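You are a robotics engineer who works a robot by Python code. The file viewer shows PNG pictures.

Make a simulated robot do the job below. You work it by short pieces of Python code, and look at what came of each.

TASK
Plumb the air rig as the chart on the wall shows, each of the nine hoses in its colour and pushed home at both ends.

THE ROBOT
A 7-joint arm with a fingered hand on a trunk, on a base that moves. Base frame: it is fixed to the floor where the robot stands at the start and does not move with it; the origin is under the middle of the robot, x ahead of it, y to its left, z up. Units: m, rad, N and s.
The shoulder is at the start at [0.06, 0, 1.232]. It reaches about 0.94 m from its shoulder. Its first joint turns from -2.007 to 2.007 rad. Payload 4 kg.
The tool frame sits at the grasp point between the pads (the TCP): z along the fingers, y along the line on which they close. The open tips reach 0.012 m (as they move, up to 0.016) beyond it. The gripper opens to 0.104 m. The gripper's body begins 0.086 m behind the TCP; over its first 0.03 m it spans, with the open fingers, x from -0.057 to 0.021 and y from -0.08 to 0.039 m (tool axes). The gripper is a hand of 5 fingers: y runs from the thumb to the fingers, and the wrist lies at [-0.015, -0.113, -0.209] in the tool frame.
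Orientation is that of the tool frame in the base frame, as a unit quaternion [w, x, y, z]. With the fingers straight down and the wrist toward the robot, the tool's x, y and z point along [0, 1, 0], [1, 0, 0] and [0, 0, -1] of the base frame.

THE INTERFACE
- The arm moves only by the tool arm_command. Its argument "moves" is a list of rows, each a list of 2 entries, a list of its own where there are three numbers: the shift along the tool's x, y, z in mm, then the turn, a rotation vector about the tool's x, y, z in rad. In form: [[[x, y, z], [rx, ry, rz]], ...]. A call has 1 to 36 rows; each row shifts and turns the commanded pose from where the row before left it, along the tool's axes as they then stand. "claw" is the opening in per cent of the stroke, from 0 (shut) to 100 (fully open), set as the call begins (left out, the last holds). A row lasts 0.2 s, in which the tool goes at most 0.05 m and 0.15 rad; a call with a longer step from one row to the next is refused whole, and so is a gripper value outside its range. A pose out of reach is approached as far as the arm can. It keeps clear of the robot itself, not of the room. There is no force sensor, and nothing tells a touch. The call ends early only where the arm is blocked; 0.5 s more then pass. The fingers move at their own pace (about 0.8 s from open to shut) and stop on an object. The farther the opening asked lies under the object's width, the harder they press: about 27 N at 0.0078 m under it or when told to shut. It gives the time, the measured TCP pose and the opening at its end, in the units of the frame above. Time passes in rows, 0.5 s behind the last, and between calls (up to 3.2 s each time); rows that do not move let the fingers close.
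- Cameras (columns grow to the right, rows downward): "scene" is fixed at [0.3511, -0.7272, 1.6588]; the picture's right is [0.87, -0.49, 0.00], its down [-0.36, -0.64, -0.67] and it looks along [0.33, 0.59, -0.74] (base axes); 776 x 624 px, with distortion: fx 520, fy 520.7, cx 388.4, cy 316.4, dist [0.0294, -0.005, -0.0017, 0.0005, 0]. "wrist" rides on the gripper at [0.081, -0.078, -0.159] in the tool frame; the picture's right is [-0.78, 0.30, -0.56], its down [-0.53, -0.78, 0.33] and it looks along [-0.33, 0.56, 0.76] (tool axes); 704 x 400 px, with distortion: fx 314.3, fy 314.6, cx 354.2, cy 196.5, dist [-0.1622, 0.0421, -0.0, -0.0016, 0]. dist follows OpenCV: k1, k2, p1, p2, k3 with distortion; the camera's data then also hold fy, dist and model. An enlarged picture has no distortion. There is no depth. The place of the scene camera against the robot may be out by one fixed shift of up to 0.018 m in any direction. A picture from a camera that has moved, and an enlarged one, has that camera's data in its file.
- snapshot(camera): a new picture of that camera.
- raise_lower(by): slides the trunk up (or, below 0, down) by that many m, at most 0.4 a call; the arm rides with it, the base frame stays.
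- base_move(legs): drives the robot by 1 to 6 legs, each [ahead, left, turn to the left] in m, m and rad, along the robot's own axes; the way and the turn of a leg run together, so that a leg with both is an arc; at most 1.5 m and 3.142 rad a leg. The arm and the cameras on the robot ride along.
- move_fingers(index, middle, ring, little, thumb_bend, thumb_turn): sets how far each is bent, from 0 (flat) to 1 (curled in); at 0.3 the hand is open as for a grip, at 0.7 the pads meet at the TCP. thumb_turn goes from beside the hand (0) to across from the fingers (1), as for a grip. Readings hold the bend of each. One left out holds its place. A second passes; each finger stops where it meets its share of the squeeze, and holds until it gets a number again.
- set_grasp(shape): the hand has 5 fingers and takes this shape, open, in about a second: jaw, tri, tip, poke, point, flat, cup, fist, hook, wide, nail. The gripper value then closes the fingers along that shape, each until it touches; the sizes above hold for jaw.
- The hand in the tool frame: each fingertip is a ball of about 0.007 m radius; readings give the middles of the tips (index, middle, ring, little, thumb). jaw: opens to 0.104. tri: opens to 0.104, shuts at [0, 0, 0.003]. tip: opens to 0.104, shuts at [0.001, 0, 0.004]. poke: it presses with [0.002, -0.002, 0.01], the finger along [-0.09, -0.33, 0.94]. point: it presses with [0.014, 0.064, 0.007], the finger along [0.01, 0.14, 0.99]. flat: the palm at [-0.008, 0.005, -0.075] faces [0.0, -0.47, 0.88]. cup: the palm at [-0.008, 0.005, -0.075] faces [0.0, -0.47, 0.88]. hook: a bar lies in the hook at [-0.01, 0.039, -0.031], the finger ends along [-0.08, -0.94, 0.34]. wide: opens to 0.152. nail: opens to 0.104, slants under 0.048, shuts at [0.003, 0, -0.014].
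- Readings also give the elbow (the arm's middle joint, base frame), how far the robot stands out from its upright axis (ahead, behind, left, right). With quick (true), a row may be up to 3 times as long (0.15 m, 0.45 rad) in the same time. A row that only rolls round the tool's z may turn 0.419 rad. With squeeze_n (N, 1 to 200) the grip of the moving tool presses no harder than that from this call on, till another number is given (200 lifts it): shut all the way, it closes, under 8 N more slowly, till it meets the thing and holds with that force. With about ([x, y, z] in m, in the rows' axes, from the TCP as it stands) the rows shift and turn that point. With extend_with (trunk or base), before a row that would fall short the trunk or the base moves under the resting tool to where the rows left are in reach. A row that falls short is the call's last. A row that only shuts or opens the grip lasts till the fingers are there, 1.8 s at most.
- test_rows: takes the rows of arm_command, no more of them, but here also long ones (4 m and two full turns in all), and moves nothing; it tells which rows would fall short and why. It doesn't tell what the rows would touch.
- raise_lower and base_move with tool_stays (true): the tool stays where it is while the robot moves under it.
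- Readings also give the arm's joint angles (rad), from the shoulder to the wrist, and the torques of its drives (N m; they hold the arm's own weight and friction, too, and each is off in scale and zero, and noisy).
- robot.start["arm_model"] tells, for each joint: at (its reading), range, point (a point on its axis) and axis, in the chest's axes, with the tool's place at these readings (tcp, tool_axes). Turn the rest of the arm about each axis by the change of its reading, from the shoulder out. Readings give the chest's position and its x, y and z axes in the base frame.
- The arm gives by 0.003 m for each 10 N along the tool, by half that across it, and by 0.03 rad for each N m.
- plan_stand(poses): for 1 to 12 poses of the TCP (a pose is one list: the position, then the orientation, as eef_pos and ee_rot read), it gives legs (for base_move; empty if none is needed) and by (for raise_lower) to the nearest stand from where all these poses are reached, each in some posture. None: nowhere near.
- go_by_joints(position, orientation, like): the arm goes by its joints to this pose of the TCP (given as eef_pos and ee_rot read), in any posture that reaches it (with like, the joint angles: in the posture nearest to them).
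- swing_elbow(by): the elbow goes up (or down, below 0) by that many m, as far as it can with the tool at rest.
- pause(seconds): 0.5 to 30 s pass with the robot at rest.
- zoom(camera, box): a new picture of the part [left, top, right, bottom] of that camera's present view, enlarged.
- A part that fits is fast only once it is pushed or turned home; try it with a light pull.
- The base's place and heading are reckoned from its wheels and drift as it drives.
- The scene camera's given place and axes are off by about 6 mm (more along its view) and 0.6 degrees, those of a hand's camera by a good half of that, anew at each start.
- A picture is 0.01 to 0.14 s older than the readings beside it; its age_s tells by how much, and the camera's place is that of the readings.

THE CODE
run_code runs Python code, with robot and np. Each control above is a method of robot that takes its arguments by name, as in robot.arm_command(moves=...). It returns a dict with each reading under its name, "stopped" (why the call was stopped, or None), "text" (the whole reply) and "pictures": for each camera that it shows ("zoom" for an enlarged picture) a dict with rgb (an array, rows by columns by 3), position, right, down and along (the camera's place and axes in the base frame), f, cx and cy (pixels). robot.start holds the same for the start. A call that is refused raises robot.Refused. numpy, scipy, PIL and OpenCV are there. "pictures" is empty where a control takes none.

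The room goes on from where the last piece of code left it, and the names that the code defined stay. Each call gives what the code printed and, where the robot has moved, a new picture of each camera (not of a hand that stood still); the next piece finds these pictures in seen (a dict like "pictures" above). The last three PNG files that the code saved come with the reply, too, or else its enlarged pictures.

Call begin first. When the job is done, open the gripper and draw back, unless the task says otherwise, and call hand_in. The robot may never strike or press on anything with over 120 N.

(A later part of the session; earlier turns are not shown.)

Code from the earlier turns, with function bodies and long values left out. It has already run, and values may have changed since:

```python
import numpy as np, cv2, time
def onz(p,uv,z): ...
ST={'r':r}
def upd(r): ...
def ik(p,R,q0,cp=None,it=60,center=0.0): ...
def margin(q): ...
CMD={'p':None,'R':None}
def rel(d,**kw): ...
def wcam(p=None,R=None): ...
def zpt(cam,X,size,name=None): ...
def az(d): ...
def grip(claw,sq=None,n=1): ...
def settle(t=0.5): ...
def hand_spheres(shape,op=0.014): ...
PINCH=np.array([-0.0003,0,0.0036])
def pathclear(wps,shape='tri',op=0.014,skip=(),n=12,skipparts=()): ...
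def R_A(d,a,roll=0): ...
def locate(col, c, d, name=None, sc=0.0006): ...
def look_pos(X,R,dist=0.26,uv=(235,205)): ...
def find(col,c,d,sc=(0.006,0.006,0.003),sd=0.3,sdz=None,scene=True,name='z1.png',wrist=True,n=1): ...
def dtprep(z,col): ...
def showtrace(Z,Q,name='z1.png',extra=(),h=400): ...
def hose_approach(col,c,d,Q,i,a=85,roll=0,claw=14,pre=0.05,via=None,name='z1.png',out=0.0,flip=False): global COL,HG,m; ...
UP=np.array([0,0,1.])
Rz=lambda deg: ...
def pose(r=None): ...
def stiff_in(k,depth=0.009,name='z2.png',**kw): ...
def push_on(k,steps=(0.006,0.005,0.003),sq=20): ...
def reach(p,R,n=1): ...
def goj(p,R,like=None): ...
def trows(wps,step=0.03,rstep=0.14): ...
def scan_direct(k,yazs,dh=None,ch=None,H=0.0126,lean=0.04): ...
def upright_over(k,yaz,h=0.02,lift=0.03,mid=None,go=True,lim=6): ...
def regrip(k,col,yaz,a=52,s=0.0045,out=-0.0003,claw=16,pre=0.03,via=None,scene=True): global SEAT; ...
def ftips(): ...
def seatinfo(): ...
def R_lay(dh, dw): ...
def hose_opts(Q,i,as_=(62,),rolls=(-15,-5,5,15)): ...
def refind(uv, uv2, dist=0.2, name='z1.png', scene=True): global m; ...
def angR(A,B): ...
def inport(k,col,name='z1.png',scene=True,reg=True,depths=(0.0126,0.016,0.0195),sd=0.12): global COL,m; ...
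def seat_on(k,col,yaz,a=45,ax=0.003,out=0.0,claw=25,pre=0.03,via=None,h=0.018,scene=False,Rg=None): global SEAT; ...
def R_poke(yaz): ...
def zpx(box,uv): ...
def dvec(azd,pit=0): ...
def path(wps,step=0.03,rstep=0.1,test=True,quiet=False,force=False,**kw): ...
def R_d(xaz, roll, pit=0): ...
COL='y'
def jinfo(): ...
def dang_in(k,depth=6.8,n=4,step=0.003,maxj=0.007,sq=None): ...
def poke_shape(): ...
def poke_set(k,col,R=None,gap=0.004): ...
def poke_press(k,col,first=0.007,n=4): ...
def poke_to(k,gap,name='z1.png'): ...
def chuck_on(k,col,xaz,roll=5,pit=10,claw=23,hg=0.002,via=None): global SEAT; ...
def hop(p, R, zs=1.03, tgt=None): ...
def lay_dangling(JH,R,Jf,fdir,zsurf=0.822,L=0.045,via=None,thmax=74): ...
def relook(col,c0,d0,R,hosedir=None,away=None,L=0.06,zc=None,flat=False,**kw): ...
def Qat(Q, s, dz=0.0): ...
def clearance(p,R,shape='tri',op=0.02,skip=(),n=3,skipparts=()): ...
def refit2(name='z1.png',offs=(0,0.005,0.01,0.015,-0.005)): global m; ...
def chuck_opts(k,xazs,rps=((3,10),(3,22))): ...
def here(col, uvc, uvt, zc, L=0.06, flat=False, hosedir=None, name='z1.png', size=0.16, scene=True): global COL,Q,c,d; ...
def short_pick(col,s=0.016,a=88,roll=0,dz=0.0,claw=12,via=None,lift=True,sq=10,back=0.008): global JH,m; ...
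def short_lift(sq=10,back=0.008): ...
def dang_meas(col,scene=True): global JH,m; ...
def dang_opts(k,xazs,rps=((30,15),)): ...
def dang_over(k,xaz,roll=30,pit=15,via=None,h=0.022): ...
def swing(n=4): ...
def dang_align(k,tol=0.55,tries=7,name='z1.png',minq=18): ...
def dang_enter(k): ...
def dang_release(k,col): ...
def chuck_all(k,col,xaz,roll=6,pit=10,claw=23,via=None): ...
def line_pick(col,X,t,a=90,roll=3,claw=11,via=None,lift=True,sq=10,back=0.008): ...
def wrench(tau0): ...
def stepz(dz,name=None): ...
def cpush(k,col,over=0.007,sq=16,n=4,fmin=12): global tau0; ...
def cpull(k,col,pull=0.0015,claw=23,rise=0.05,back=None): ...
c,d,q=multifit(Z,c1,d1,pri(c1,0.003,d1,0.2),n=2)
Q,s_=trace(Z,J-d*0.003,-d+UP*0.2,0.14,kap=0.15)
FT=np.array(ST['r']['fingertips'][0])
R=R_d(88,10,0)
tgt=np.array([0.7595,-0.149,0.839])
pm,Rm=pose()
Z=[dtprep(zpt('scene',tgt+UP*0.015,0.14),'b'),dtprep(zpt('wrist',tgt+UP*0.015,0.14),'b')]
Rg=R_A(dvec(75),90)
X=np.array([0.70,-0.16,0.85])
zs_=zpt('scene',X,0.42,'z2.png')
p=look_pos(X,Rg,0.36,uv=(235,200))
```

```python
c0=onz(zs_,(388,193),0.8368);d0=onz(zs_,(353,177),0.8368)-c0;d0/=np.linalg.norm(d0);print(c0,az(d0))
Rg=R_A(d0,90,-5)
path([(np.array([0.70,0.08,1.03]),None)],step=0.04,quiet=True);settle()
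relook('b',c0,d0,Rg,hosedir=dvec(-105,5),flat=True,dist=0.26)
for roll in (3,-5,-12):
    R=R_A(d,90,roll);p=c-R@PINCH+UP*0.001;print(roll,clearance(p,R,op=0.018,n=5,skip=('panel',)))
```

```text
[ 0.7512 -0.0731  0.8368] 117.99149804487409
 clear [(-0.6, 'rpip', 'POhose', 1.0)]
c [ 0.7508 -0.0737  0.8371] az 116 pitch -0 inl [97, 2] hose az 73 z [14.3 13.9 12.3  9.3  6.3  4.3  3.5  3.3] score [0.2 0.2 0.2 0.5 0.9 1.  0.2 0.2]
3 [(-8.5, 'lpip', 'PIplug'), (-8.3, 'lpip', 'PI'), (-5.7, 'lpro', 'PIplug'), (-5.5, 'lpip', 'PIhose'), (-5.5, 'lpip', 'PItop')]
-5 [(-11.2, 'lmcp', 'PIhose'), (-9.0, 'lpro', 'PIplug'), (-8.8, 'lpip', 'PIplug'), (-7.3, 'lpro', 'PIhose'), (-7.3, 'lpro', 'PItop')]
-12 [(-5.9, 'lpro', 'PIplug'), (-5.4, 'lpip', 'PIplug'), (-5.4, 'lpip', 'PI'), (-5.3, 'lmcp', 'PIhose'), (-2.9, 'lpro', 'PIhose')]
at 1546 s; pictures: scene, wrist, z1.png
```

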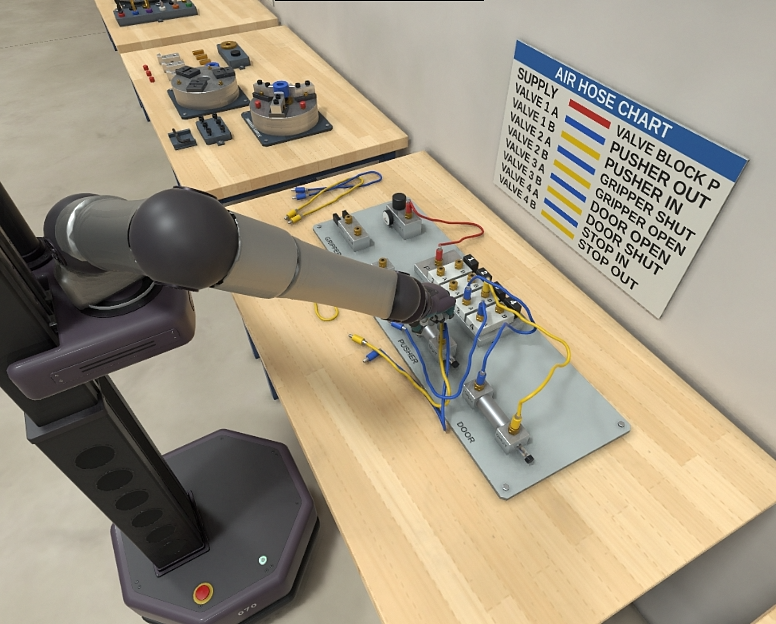

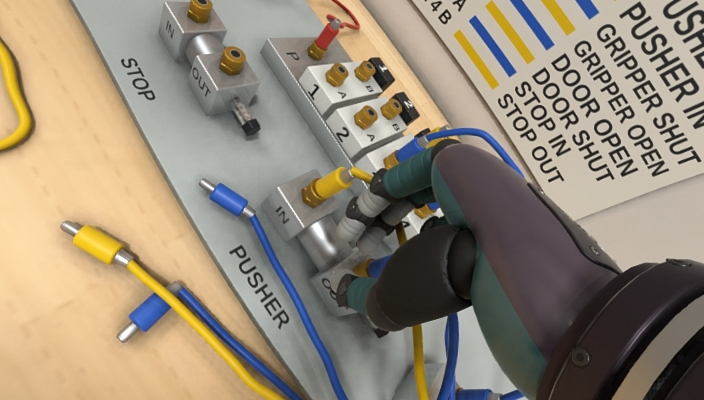

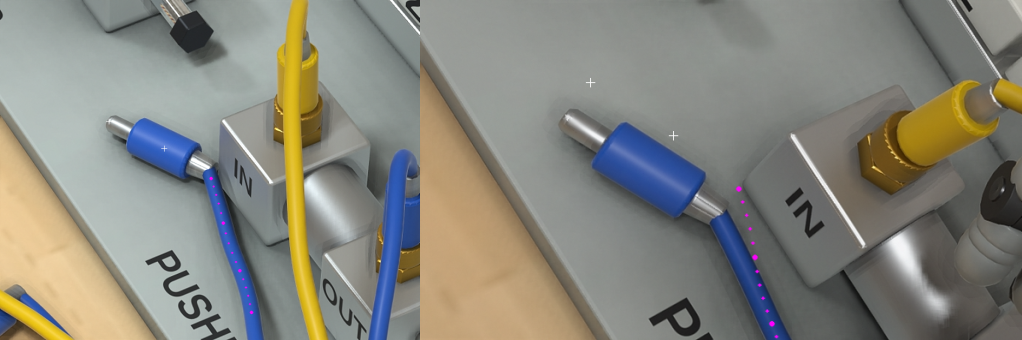

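```python
path([(CMD['p']+[-0.015,0.015,0.05],None,0.012)],quiet=True,force=True);settle()
_look_pos=look_pos
def look_pos(X,R,dist,uv=(255,200)):
    for k in range(12):
        p=_look_pos(X,R,dist+0.01*k,uv=uv)
        cl=clearance(p,R,op=0.017,n=1)[0]
        if cl[0]>(45 if cl[2].endswith('hose') else 25): break
    return p
w=wcam();c0=np.array([0.744,-0.077,0.8368])
m=find('b',c0,dvec(113),sc=(0.005,0.005,0.0008),sd=0.2,sdz=0.04,scene=False,name='z1.png');c,d=m['c'],m['d']
for a in (105,115):
  for roll in (3,-3):
    R=R_A(d*[1,1,0],a,roll);p=c-R@PINCH+UP*0.003;print(a,roll,clearance(p,R,op=0.018,n=4,skip=('panel',)),reach(p,R))
```

```text
t=1548.6 score 0.95 inl [88] c [ 0.7357 -0.083   0.8366] az 116 pitch -1 | hand [ 57.1  20.8 124. ] a=88.9 dy=0.03
105 3 [(5.5, 'ipip', 'stoprod'), (6.8, 'lpip', 'PIplug'), (7.2, 'itip', 'table'), (7.3, 'rpip', 'push')] [(0.7, [0.7, 1.0, 0.5, 2.0, 0.0, -0.3, -1.2])]
105 -3 [(8.5, 'ttip', 'table'), (8.9, 'itip', 'table'), (9.2, 'rpip', 'push'), (10.0, 'mtip', 'push')] [(0.67, [0.9, 1.1, 0.6, 2.0, -0.1, -0.4, -1.2])]
115 3 [(5.1, 'ipip', 'stoprod'), (5.9, 'itip', 'table'), (10.1, 'ttip', 'table'), (10.3, 'mtip', 'push')] [(0.63, [0.6, 1.0, 0.4, 2.0, 0.1, -0.5, -1.2])]
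115 -3 [(7.5, 'itip', 'table'), (8.4, 'ttip', 'table'), (9.6, 'ipip', 'stoprod'), (10.4, 'mtip', 'push')] [(0.6, [0.8, 1.1, 0.5, 2.0, -0.0, -0.6, -1.3])]
at 1549 s; pictures: scene, wrist, z1.png
```

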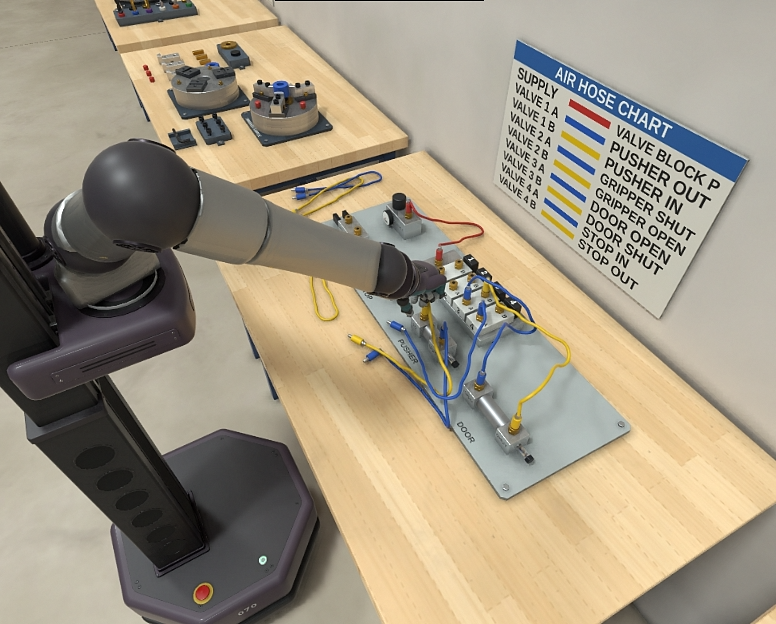

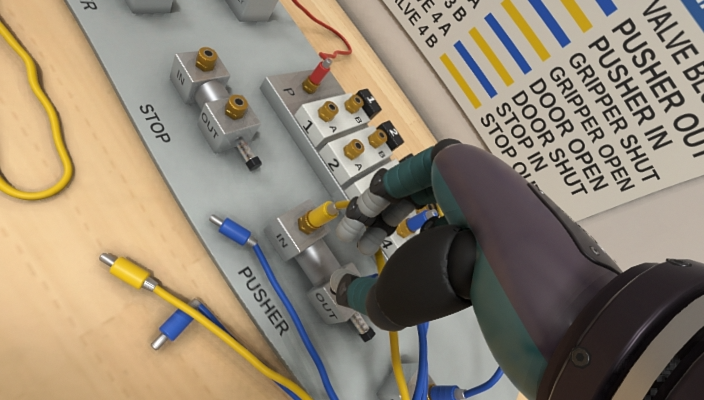

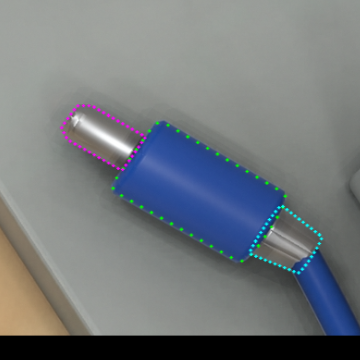

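```python
def spick2(col,c,d,a=90,claw=17,sq=6,roll=3,zsurf=0.822,press=0.001,via=None,ax=0.0,flip=False,side=(0,0,0)):
    global m,COL
    COL=col;t=np.array([d[0],d[1],0.]);t/=np.linalg.norm(t);X=c+ax*d
    Rg=R_A(-t if flip else t,a,roll);tg=PINCH+[0,0.0007,0]
    low=min((Rg@np.array(p_))[2]-r_ for p_,r_ in (((0.009,0.014,0.004),0.007),((-0.0085,0.014,0.004),0.007),((0.001,-0.0145,0.003),0.0087)))
    pg=X-Rg@tg;pg[2]=zsurf-low-press;X=pg+Rg@tg
    wps=(via or [])+[(pg+UP*0.045+side,Rg),(pg+UP*0.018,Rg,0.012)];print(' clear',pathclear(wps+[(pg,Rg)],op=0.018))
    path(wps,claw=claw,rstep=0.14,quiet=True);settle()
    m=locate(col,c,d);e=X-(m['pt']+m['Rt']@tg);e[2]=0.5*e[2]+0.5*(X-(pose()[0]+pose()[1]@tg))[2]
    if np.linalg.norm(m['shift'])>0.004: raise RuntimeError('plug moved?')
    rel(e,step=0.006,test=False,quiet=True);grip(0,sq=sq)
    m['ch']=Rg.T@(c-pg);m['dh']=Rg.T@d;print('  open',ST['r']['opening'],ftips())
def shift_plug(c_new,dyaw,lift=0.004,claw=19,rise=0.03):
    p0=CMD['p'].copy();R1=Rz(dyaw)@CMD['R'];dz=np.r_[np.array(c_new)[:2]-c[:2],c_new[2]-c[2]]
    p1=c+dz+Rz(dyaw)@(p0-c)
    path([(p0+UP*lift,None,0.004),(p1+UP*lift+UP*max(0,-dz[2]),R1,0.012),(p1+UP*0.0005,R1,0.004)],test=False,quiet=True,rstep=0.1);grip(claw)
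    rel(UP*rise,step=0.008,test=False,quiet=True);settle()
Rg=R_A(d*[1,1,0],103,0)
spick2('b',c,d,a=103,roll=0,zsurf=0.830,via=[(np.array([0.72,-0.06,0.99]),Rg)],side=np.array([-0.012,0.015,0]))
shift_plug(np.array([0.7225,-0.006,c[2]]),12)
m=find('b',np.array([0.7225,-0.006,0.8368]),dvec(128),sc=(0.004,0.004,0.001),sd=0.25,sdz=0.06,scene=False,name='z1.png')
```

```text
clear [(31.8, 'idip', 'PIhose', 0.08), (28.1, 'lpip', 'PIhose', 1.0), (8.1, 'lpip', 'PIplug', 1.0), (-0.8, 'itip', 'panel', 1.0)]
  t=1551.7 locate score 1.00 inl [94] shift [-0.3  0.4  0.2] hand [ 4.3  2.9 21.1] a=102.9 dy=-0.01
  open 0.0094 [[9.3, 11.0, 3.7], [-9.2, 10.6, 4.0], [-0.4, -12.4, 2.8]]
  t=1559.3 score -0.00 inl [0] c [ 0.7226 -0.0059  0.8368] az 127 pitch 0 | hand [ 6.  -0.5 36.1] a=103.0 dy=0.03
at 1559 s; pictures: scene, wrist, z1.png
```

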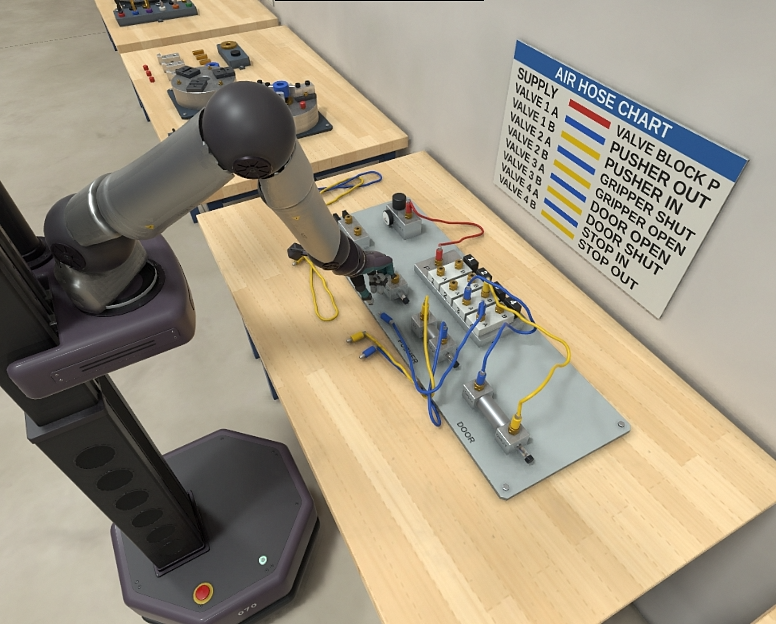

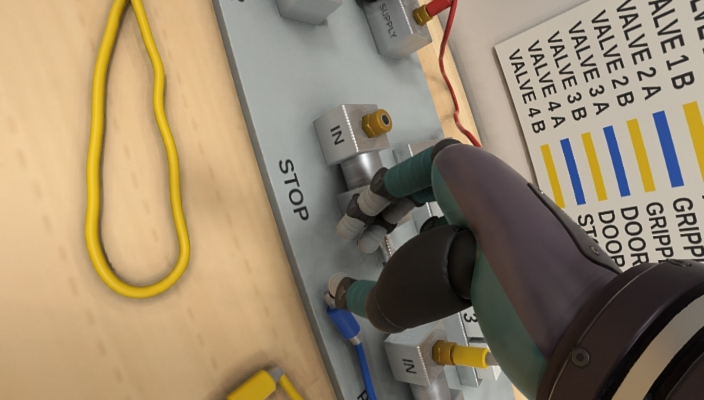

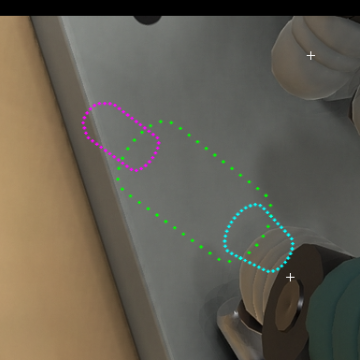

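```python
s=robot.snapshot(camera='scene'); w=robot.snapshot(camera='wrist')
from PIL import Image
Image.fromarray(s['pictures']['scene']['rgb']).resize((1552,1248),Image.LANCZOS).save('s.png')
Image.fromarray(w['pictures']['wrist']['rgb']).resize((1408,800),Image.LANCZOS).save('w.png')
```

```text
at 1559 s; pictures: s.png, w.png
```

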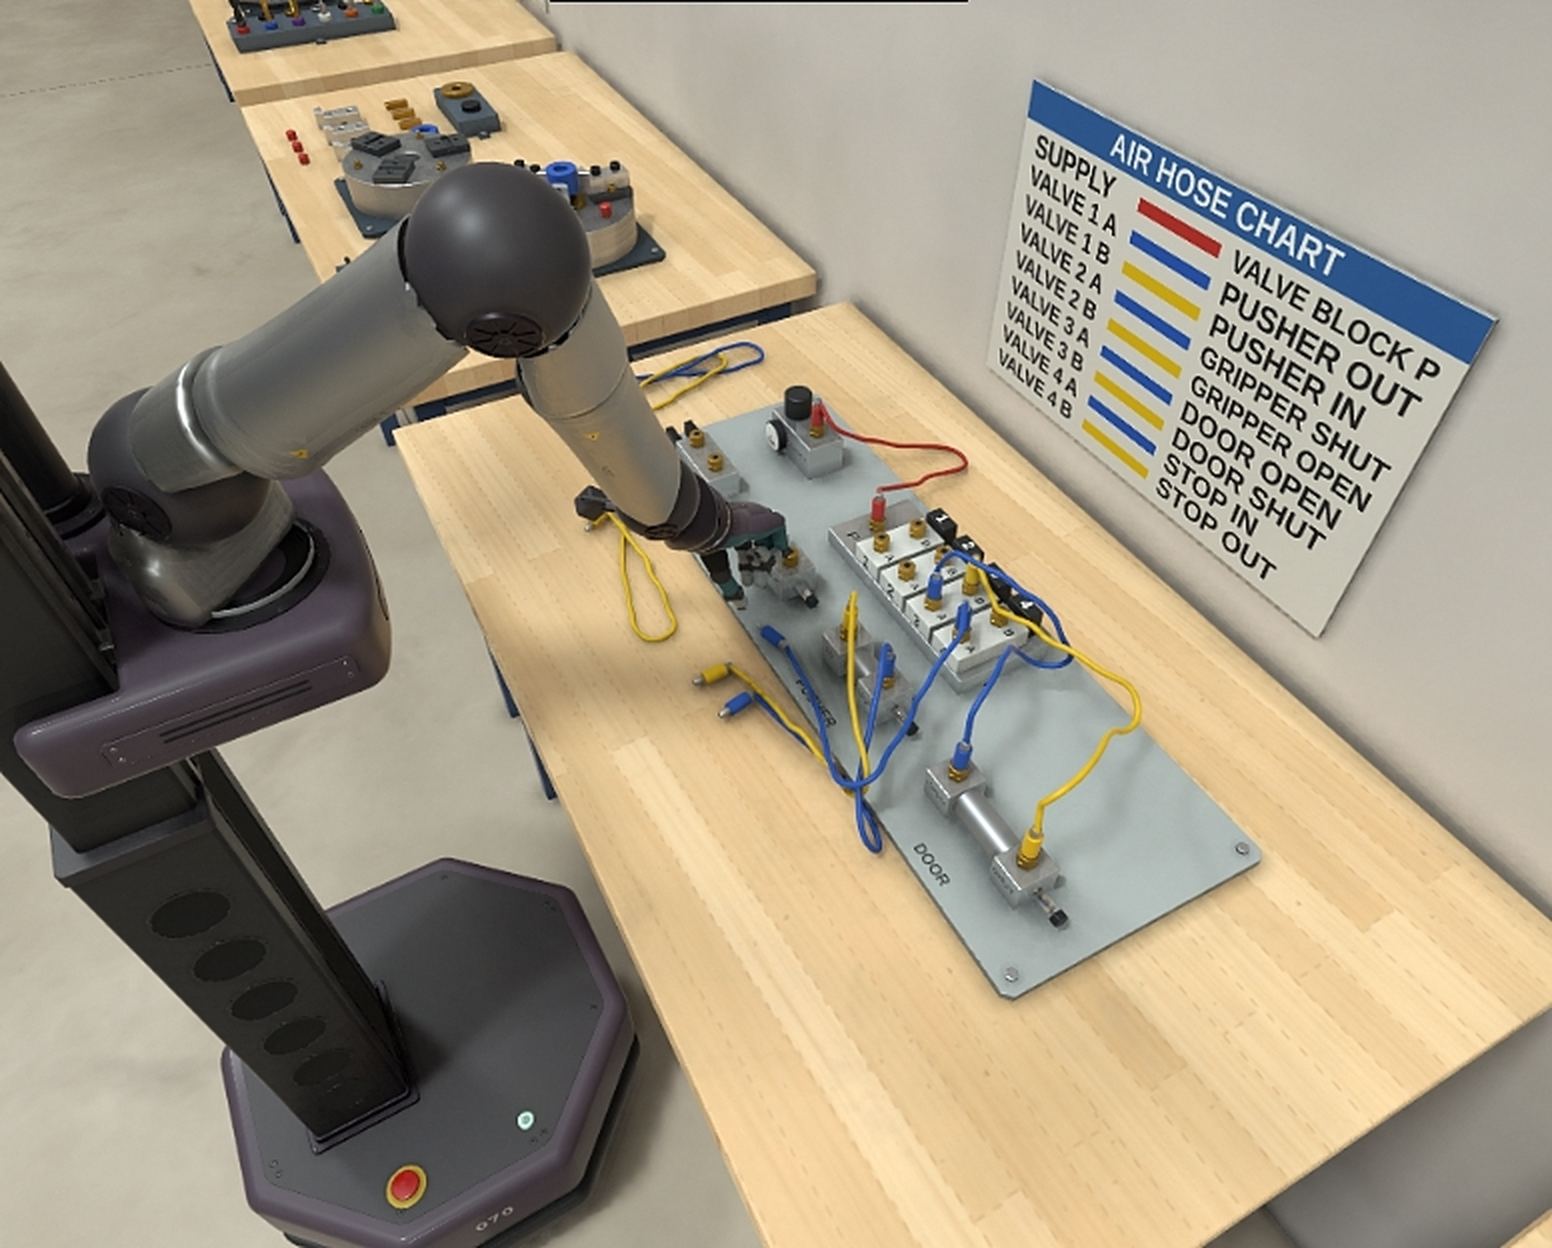

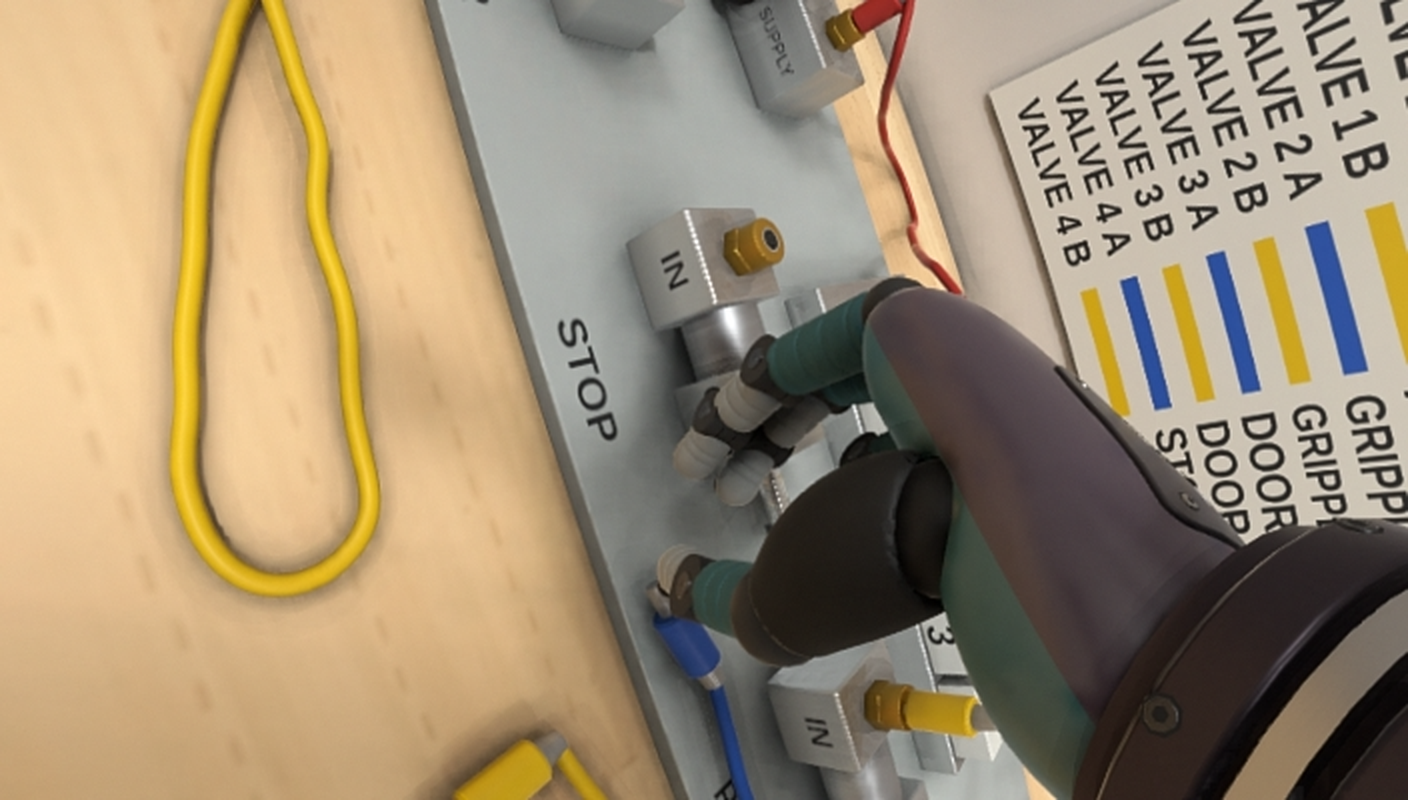

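```python
here('b',(344,324),(330,303),zc=0.8368,flat=False,L=0.08)
```

```text
c [ 0.7276 -0.0509  0.8377] az 104 pitch -0 inl [111, 91] hose az 81 z [16.5 16.9 17.2 17.6 18.  18.8 19.6 20.4 21.1 21.3 21.4] score [0.9 1.  1.  1.  1.  1.  0.2 0.2 0.2 0.2 0.2]
at 1559 s; pictures: z1.png
```

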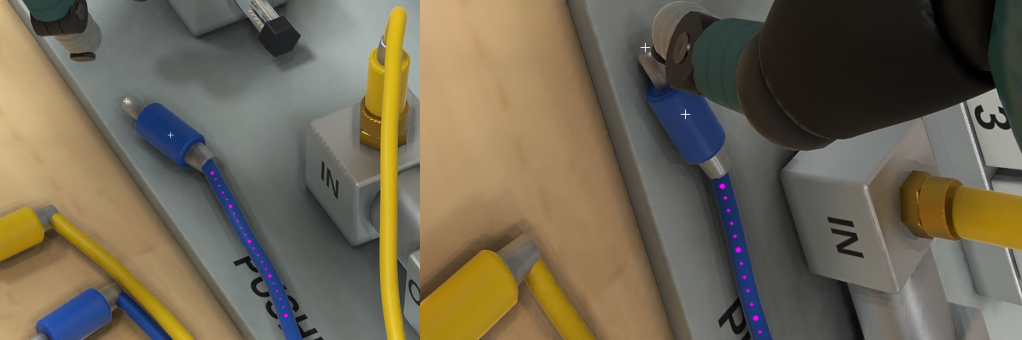

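```python
print(np.round(Q[:10],4))
A=Q[:6];t=A[0]-A[-1];t/=np.linalg.norm(t);X=Qat(Q,0.016)[3]
for a in (70,80,88,100):
    for roll in (-20,-10,0,10,20):
        Rg=R_A(t,a,roll);p=X-Rg@PINCH;q,e,el=ik(p,Rg,ST['r']['joint angles'],center=0.3)
        print(a,roll,np.round(Rg[:,2],2),clearance(p,Rg,op=0.013,n=4),round(e,4),round(margin(q),2))
print(hand_spheres('tri',0.013))
```

```text
[[ 0.7313 -0.0769  0.8385]
 [ 0.7308 -0.0804  0.8387]
 [ 0.7302 -0.0841  0.8389]
 [ 0.7297 -0.0879  0.839 ]
 [ 0.729  -0.0918  0.8392]
 [ 0.7284 -0.0957  0.8394]
 [ 0.7277 -0.0997  0.8396]
 [ 0.7269 -0.1036  0.8398]
 [ 0.7263 -0.1075  0.84  ]
 [ 0.7257 -0.1114  0.8404]]
70 -20 [ 0.36  0.25 -0.9 ] [(-3.7, 'ttip', 'panel'), (4.0, 'mtip', 'panel'), (4.3, 'ttip', 'table'), (4.7, 'mdip', 'push')] 0.0 0.6
70 -10 [ 0.21  0.27 -0.94] [(-1.4, 'ttip', 'panel'), (-0.1, 'imid', 'push'), (1.1, 'mpip', 'push'), (1.4, 'mpip', 'PI')] 0.0 0.67
70 0 [ 0.05  0.29 -0.96] [(-6.3, 'mpip', 'push'), (-4.2, 'mpip', 'PI'), (-3.9, 'imid', 'push'), (-2.0, 'ipip', 'push')] 0.0 0.73
70 10 [-0.12  0.32 -0.94] [(-10.0, 'mpip', 'push'), (-10.0, 'ipip', 'push'), (-8.2, 'mpip', 'PI'), (-5.7, 'mpip', 'PIplug')] 0.0 0.82
70 20 [-0.27  0.34 -0.9 ] [(-12.0, 'imcp', 'PIhose'), (-12.0, 'imcp', 'PIplug'), (-12.0, 'imcp', 'PItop'), (-10.0, 'ipip', 'push')] 0.0 0.94
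80 -20 [ 0.35  0.08 -0.93] [(-3.8, 'ttip', 'panel'), (4.2, 'ttip', 'table'), (5.2, 'mdip', 'push'), (5.4, 'mtip', 'panel')] 0.0 0.58
80 -10 [ 0.19  0.1  -0.98] [(-1.4, 'ttip', 'panel'), (1.6, 'mpip', 'PI'), (2.3, 'imid', 'push'), (2.4, 'mdip', 'push')] 0.0 0.61
80 0 [ 0.02  0.12 -0.99] [(-4.9, 'mpip', 'PI'), (-3.3, 'mpip', 'push'), (-2.4, 'mpip', 'PIplug'), (-0.9, 'ipip', 'push')] 0.0 0.68
80 10 [-0.15  0.15 -0.98] [(-10.0, 'mpip', 'PI'), (-10.0, 'mpip', 'push'), (-7.6, 'mpip', 'PIplug'), (-5.6, 'ipip', 'push')] 0.0 0.79
80 20 [-0.31  0.18 -0.93] [(-10.0, 'mpip', 'PI'), (-10.0, 'mpip', 'PIplug'), (-10.0, 'mpip', 'push'), (-9.0, 'palm', 'PIhose')] 0.0 0.91
88 -20 [ 0.34 -0.06 -0.94] [(-3.8, 'ttip', 'panel'), (4.2, 'ttip', 'table'), (5.5, 'mdip', 'push'), (6.2, 'itip', 'panel')] 0.0 0.55
88 -10 [ 0.17 -0.04 -0.98] [(-1.4, 'ttip', 'panel'), (2.5, 'mdip', 'push'), (2.7, 'mpip', 'PI'), (3.9, 'itip', 'panel')] 0.0 0.59
88 0 [-0.   -0.01 -1.  ] [(-3.8, 'mpip', 'PI'), (-1.7, 'mpip', 'push'), (-1.3, 'mpip', 'PIplug'), (0.3, 'mdip', 'push')] 0.0 0.66
88 10 [-0.17  0.01 -0.98] [(-9.6, 'mpip', 'push'), (-8.9, 'mpip', 'PI'), (-6.4, 'mpip', 'PIplug'), (-3.4, 'mpip', 'PIhose')] 0.0 0.77
88 20 [-0.34  0.04 -0.94] [(-13.5, 'palm', 'PIhose'), (-11.3, 'palm', 'PItop'), (-10.0, 'mpip', 'PI'), (-10.0, 'mpip', 'push')] 0.0 0.9
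100 -20 [ 0.3  -0.27 -0.92] [(-3.9, 'ttip', 'panel'), (4.1, 'ttip', 'table'), (4.6, 'itip', 'panel'), (5.7, 'mdip', 'push')] 0.0 0.53
100 -10 [ 0.14 -0.24 -0.96] [(-1.5, 'ttip', 'panel'), (2.3, 'itip', 'panel'), (2.5, 'mdip', 'push'), (6.0, 'mtip', 'panel')] 0.0 0.57
100 0 [-0.03 -0.22 -0.98] [(-0.5, 'mpip', 'push'), (-0.1, 'itip', 'panel'), (0.0, 'mdip', 'push'), (0.3, 'mpip', 'PI')] 0.0 0.65
100 10 [-0.2  -0.19 -0.96] [(-8.5, 'mpip', 'push'), (-3.7, 'mpip', 'PI'), (-2.4, 'itip', 'panel'), (-1.6, 'mdip', 'push')] 0.0 0.75
100 20 [-0.37 -0.16 -0.92] [(-10.0, 'mpip', 'push'), (-7.7, 'palm', 'PIhose'), (-6.1, 'mpip', 'PI'), (-5.5, 'palm', 'PItop')] 0.0 0.89
{'itip': ((0.008, 0.0135, 0.004), 0.007), 'idip': ((0.01, 0.0286, -0.006), 0.0095), 'imid': ((0.011, 0.035699999999999996, -0.018), 0.008), 'ipip': ((0.0108, 0.042749999999999996, -0.03), 0.01), 'imcp': ((0.012, 0.032, -0.075), 0.012), 'rpip': ((-0.028, 0.024, -0.034), 0.01), 'rdip': ((-0.026, 0.0, -0.038), 0.0095), 'lpip': ((-0.043, 0.013, -0.043), 0.01), 'ldip': ((-0.038, -0.005, -0.047), 0.009), 'lmcp': ((-0.046, 0.02, -0.08), 0.012), 'lpro': ((-0.045, 0.017, -0.06), 0.009), 'ttip': ((0, -0.014, 0.003), 0.0087), 'tdip': ((0, -0.021599999999999998, -0.018), 0.011), 'tpip': ((0, -0.03275, -0.051), 0.014), 'tbase': ((0.003, -0.03, -0.08), 0.02), 'palm': ((-0.017, 0, -0.09), 0.035), 'palm2': ((-0.015, -0.03, -0.11), 0.04), 'ring': ((-0.015, -0.055, -0.135), 0.045), 'w1': ((-0.015, -0.08, -0.165), 0.045), 'wrist': ((-0.015, -0.113, -0.209), 0.055), 'cam': ((0.085, -0.083, -0.168), 0.024), 'stalk': ((0.05, -0.085, -0.172), 0.015), 'mtip': ((-0.009, 0.0135, 0.004), 0.007), 'mdip': ((-0.009, 0.0286, -0.007), 0.0095), 'mpip': ((-0.01, 0.042749999999999996, -0.032), 0.01)}
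at 1559 s; pictures: none, as the robot has not moved
```

```python
Rg=R_A(t,84,-12);X=Qat(Q,0.017)[3];p=X-Rg@PINCH
print(clearance(p,Rg,op=0.012,n=5))
print(CMD['p'],pose()[0])
short_pick('b',s=0.017,a=84,roll=-12,dz=0.0007,claw=11,via=[(np.array([0.705,-0.03,0.89]),None),(np.array([0.705,-0.075,0.895]),Rg)],lift=False)
print(pose()[0]-CMD['p'])
zpt('scene',X,0.14,'z2.png')
```

```text
[(-1.7, 'ttip', 'panel'), (3.5, 'mdip', 'push'), (3.6, 'mpip', 'PI'), (3.6, 'imid', 'push'), (4.0, 'mtip', 'panel')]
[ 0.7227 -0.0036  0.8742] [ 0.722  -0.0037  0.8734]
 clear [(18.7, 'mdip', 'stop', 0.08), (36.6, 'mpip', 'PIhose', 1.0), (17.9, 'mpip', 'PIhose', 1.0), (8.2, 'mdip', 'push', 1.0), (-1.2, 'ttip', 'panel', 1.0)]
  t=1562.7 locate score 1.00 inl [126] shift [ 0.6 -0.1 -0.3] hand [39.7 -6.  21.3] a=91.8 dy=-0.37
  t=1564.2 locate score 1.00 inl [123] shift [ 0.1  0.8 -0.7] hand [38.7 -6.7  8.8] a=91.9 dy=-0.37
   e [-0.2  0.1  2.3]
  t=1565.2 locate score 1.00 inl [117] shift [0.5 0.2 0. ] hand [38.8 -6.2  8. ] a=91.3 dy=-0.37
   e [-0.1  0.6  1.6]
at [ 0.7259 -0.0904  0.8437] err mm [-4.  -0.3  2.8] rad [ 0.004 -0.002  0.003] open 0.0101
[-0.0039 -0.0003  0.003 ]
at 1567 s; pictures: scene, wrist, z1.png, z2.png
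```

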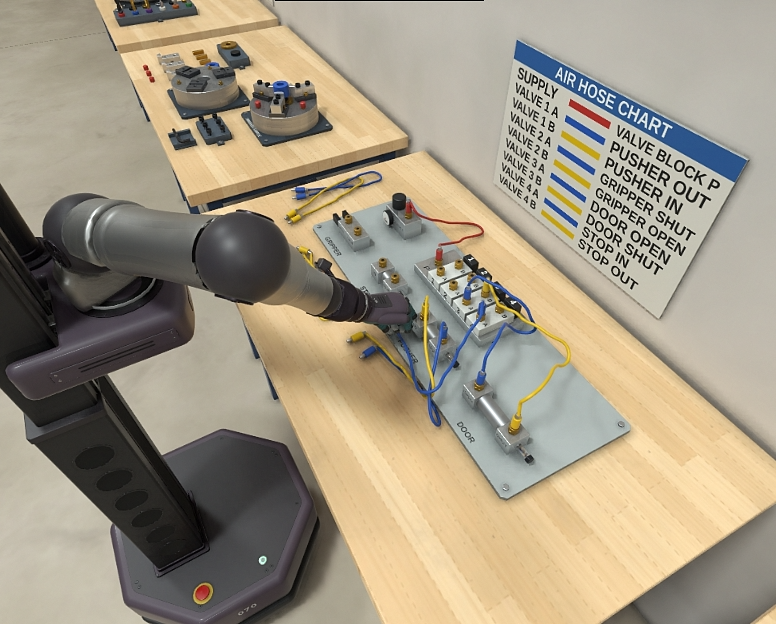

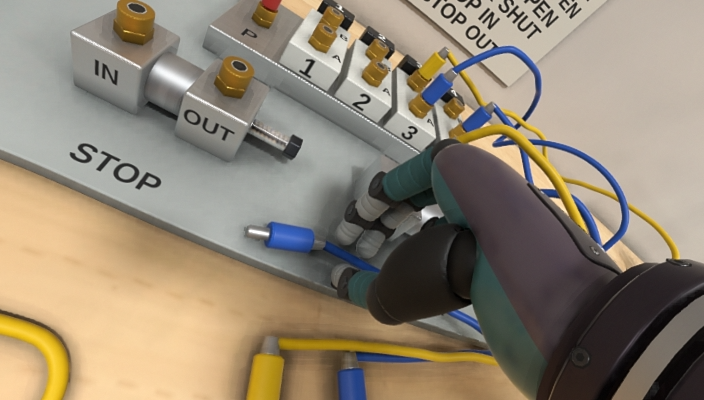

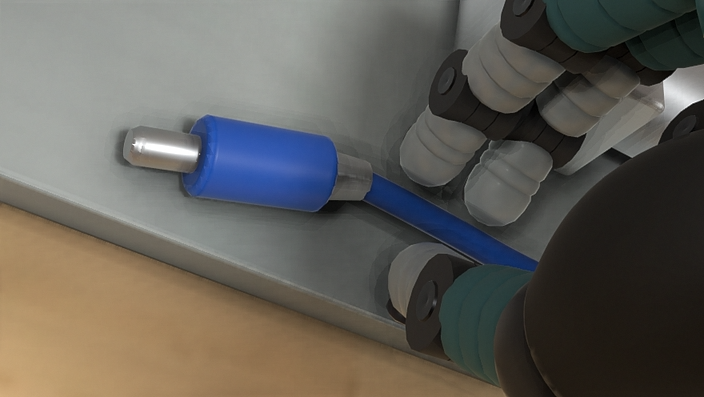

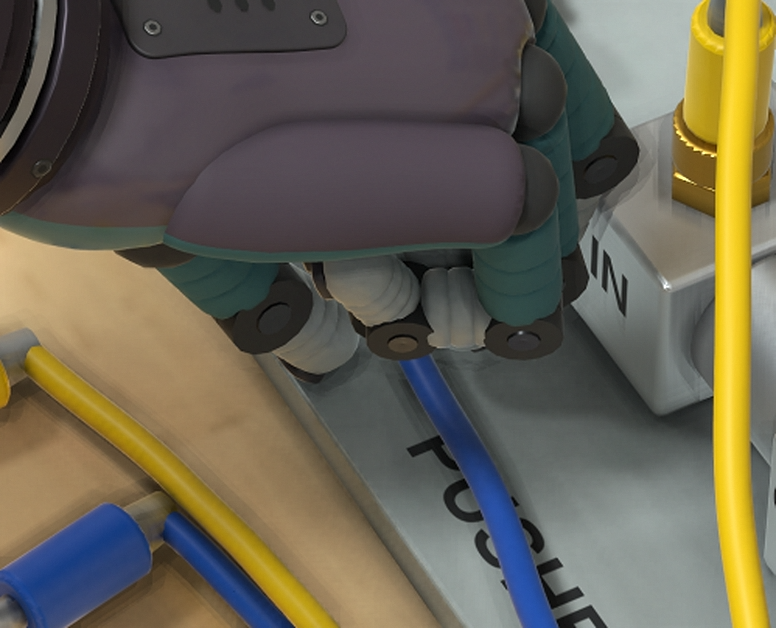

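```python
rel(UP*0.0015,test=False,quiet=True)
grip(0,sq=10);print(ftips(),ST['r']['opening'])
tt=HG['t']*[1,1,0]
path([(CMD['p']-tt*0.003+UP*0.02+[-0.003,0,0],None,0.005),(CMD['p']-tt*0.008+UP*0.062+[-0.012,0,0],None,0.01)],test=False,quiet=True);settle();print(ftips())
zpt('wrist',pose()[0]+pose()[1]@np.array([0.015,0,0.02]),0.13,'z2.png')
zpt('scene',pose()[0],0.3,'z1.png')
```

```text
at [ 0.7262 -0.0904  0.8439] err mm [-3.7 -0.3  1.5] rad [ 0.006 -0.     0.002] open 0.0106
[[9.2, 6.9, 4.9], [-9.1, 4.9, 6.3], [0.7, -11.2, 3.5]] 0.0002
[[8.9, 6.1, 4.9], [-7.7, 6.3, 4.0], [1.1, -10.0, 3.7]]
at 1572 s; pictures: scene, wrist, z2.png, z1.png
```

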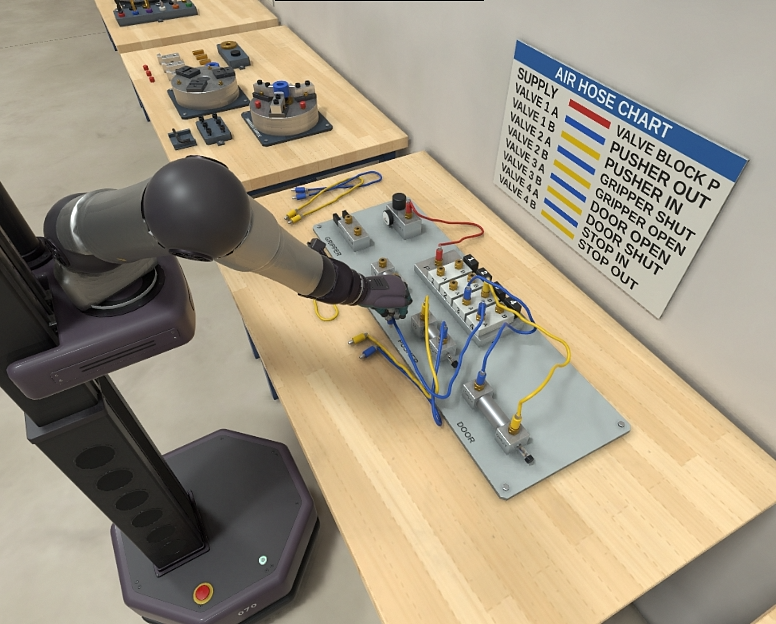

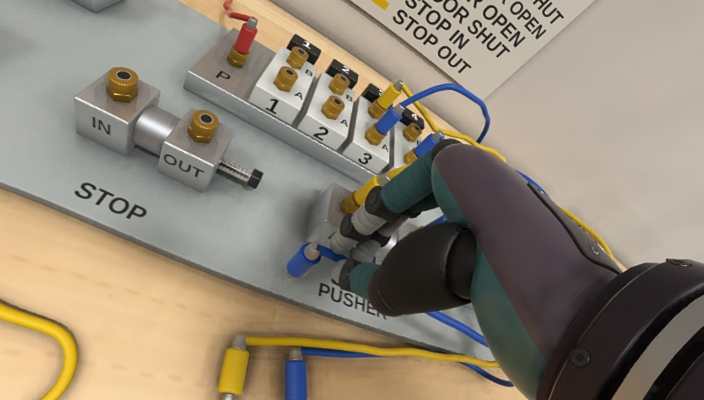

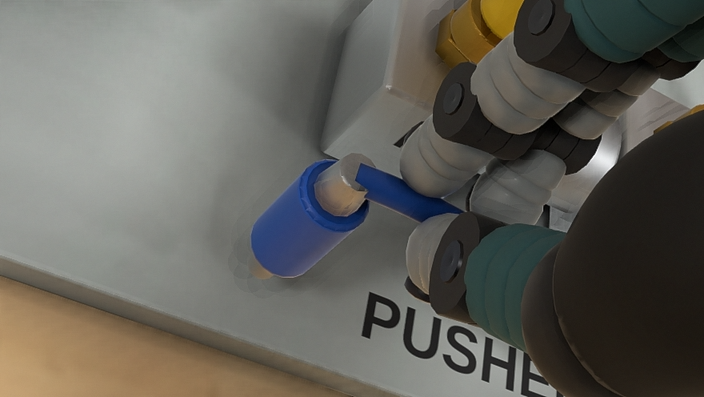

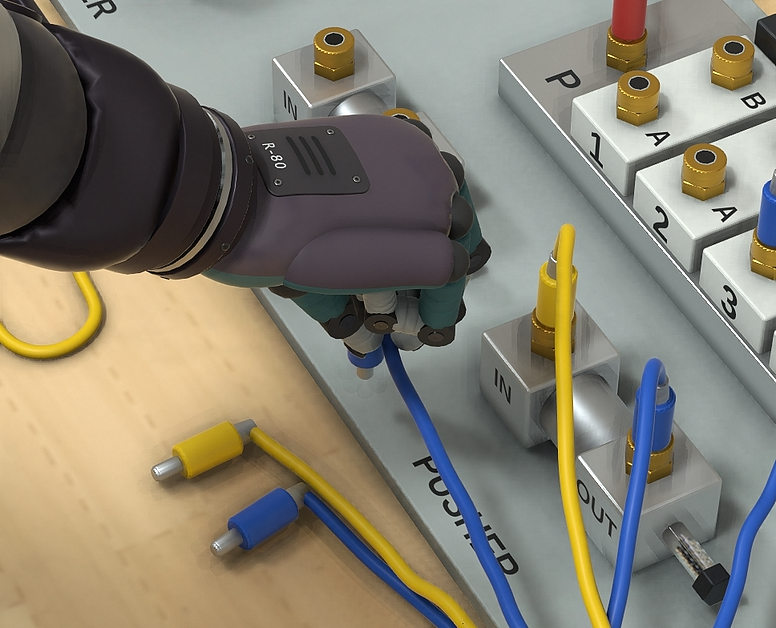

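```python
dang_meas('b')
R1=R_d(95,15,5)
path([(np.array([0.715,-0.11,0.97]),None),(np.array([0.735,-0.135,1.08]),R1),(np.array([0.77,-0.14,1.19]),R1)],step=0.02,rstep=0.07,quiet=True);settle()
print(ftips())
zpt('scene',np.array([0.8,-0.17,1.0]),0.5,'z2.png')
```

```text
t=1577.8 score 0.90 inl [11, 51] c [ 0.717  -0.0794  0.87  ] az -25 pitch -86 | hand [19.8 -7.2 33.2] a=-4.6 dy=-0.14
JH [21.4 -4.4 13.5]
[[9.1, 5.1, 4.9], [-9.3, 6.4, 5.8], [0.2, -10.1, 4.0]]
at 1584 s; pictures: scene, wrist, z1.png, z2.png
```

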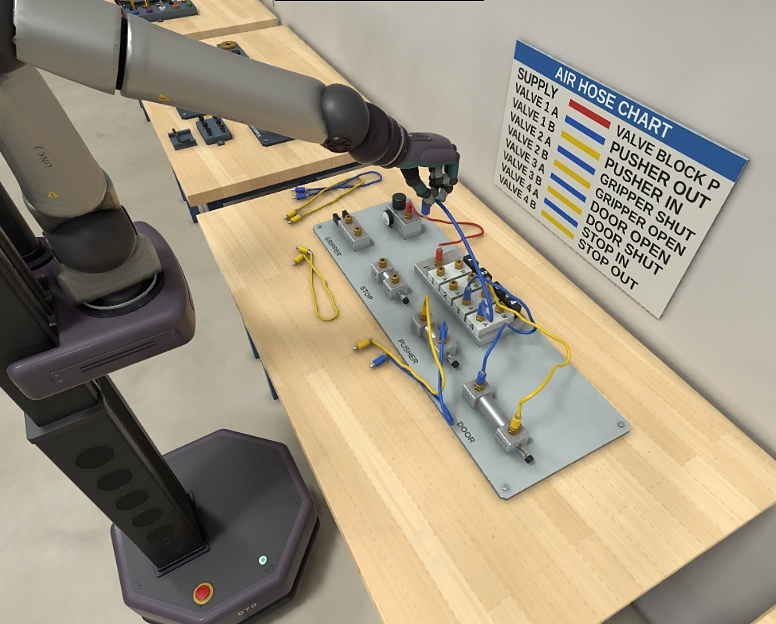

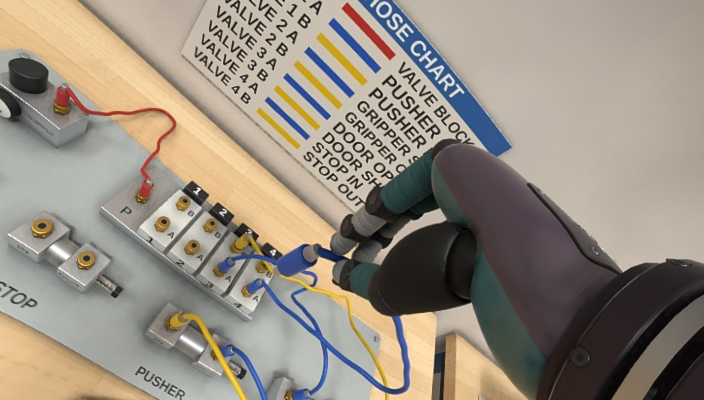

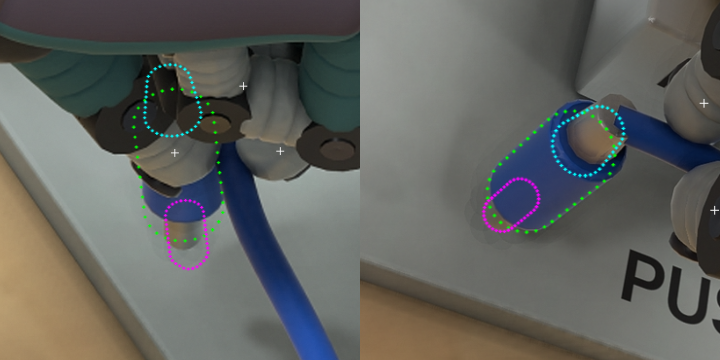

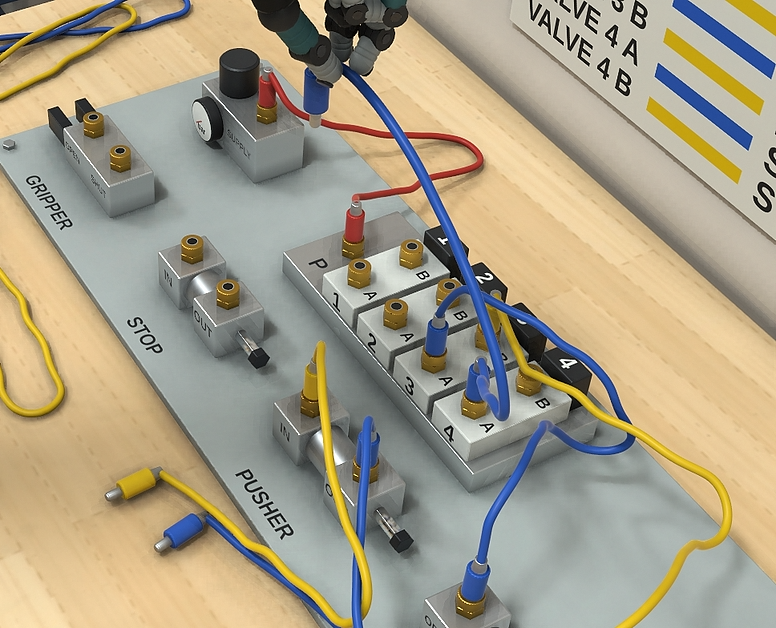

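```python
dang_meas('b');print(ftips())
dang_opts('SI',(60,80,95,110,125,140),rps=((30,15),(25,10)))
```

```text
t=1588.5 score 1.67 inl [43, 39] c [ 0.7656 -0.1229  1.1541] az 34 pitch -89 | hand [ 22.4 -10.6  31.8] a=5.5 dy=-0.25
JH [20.5 -5.6 12.5]
[[9.1, 5.1, 4.9], [-9.3, 6.4, 5.8], [0.2, -10.1, 4.0]]
30 15 60 [(51.2, 'ttip', 'SO')] (22, 'ttip', 0.68) (2, 'ttip', 0.68)
30 15 80 [(47.5, 'ttip', 'SO')] (20, 'ttip', 0.53) (-3, 'ttip', 0.53)
30 15 95 [(45.8, 'ttip', 'SO')] (20, 'ttip', 0.5) (-2, 'ttip', 0.5)
30 15 110 [(45.1, 'ttip', 'SO')] (22, 'ttip', 0.53) (1, 'tdip', 0.53)
30 15 125 [(45.6, 'ttip', 'SO')] (19, 'ring', 0.62) (-1, 'tdip', 0.62)
30 15 140 [(47.2, 'ttip', 'SO')] (-12, 'wrist', 0.77) (-20, 'ring', 0.77)
25 10 60 [(49.0, 'mtip', 'SO')] (20, 'ttip', 0.66) (1, 'ttip', 0.66)
25 10 80 [(46.1, 'ttip', 'SO')] (18, 'ttip', 0.54) (-4, 'ttip', 0.54)
25 10 95 [(44.5, 'ttip', 'SO')] (19, 'ttip', 0.52) (-2, 'ttip', 0.52)
25 10 110 [(44.0, 'ttip', 'SO')] (21, 'ttip', 0.56) (1, 'tdip', 0.56)
25 10 125 [(44.7, 'ttip', 'SO')] (19, 'ring', 0.66) (1, 'tdip', 0.66)
25 10 140 [(46.5, 'ttip', 'SO')] (-12, 'wrist', 0.8) (-22, 'wrist', 0.8)
at 1588 s; pictures: scene, wrist, z1.png
```

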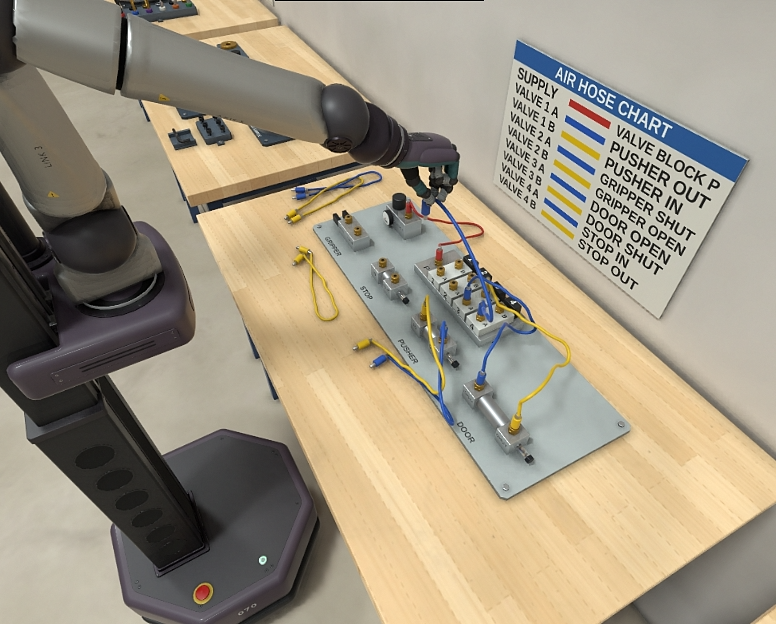

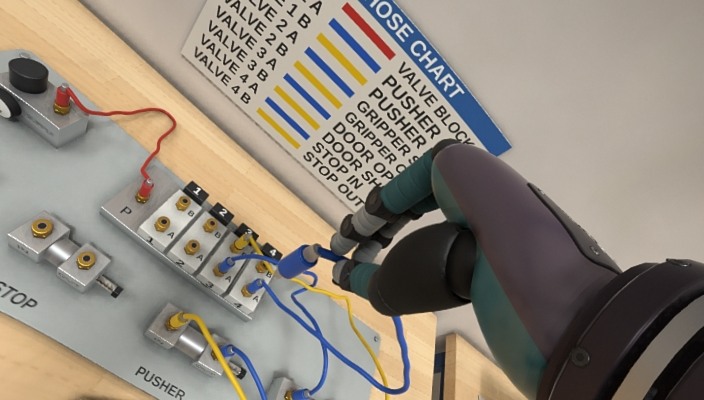

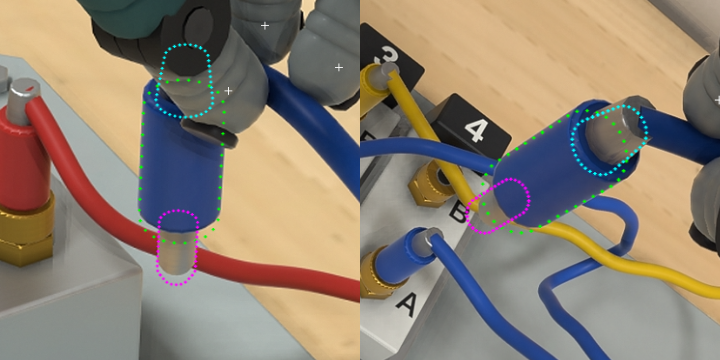

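```python
JH=np.array([0.0205,-0.005,0.0105])
R1=R_d(120,30,15)
path([(np.array([0.85,-0.08,1.2]),R_d(110,25,10)),(np.array([0.85,0.04,1.15]),R1),(np.array([0.83,0.08,1.05]),R1)],step=0.02,rstep=0.07,quiet=True);settle()
print(ftips())
zpt('scene',np.array([0.82,-0.07,0.92]),0.45,'z2.png')
```

```text
[[9.1, 5.1, 4.9], [-9.3, 6.4, 5.8], [0.2, -10.1, 4.0]]
at 1594 s; pictures: scene, wrist, z2.png
```

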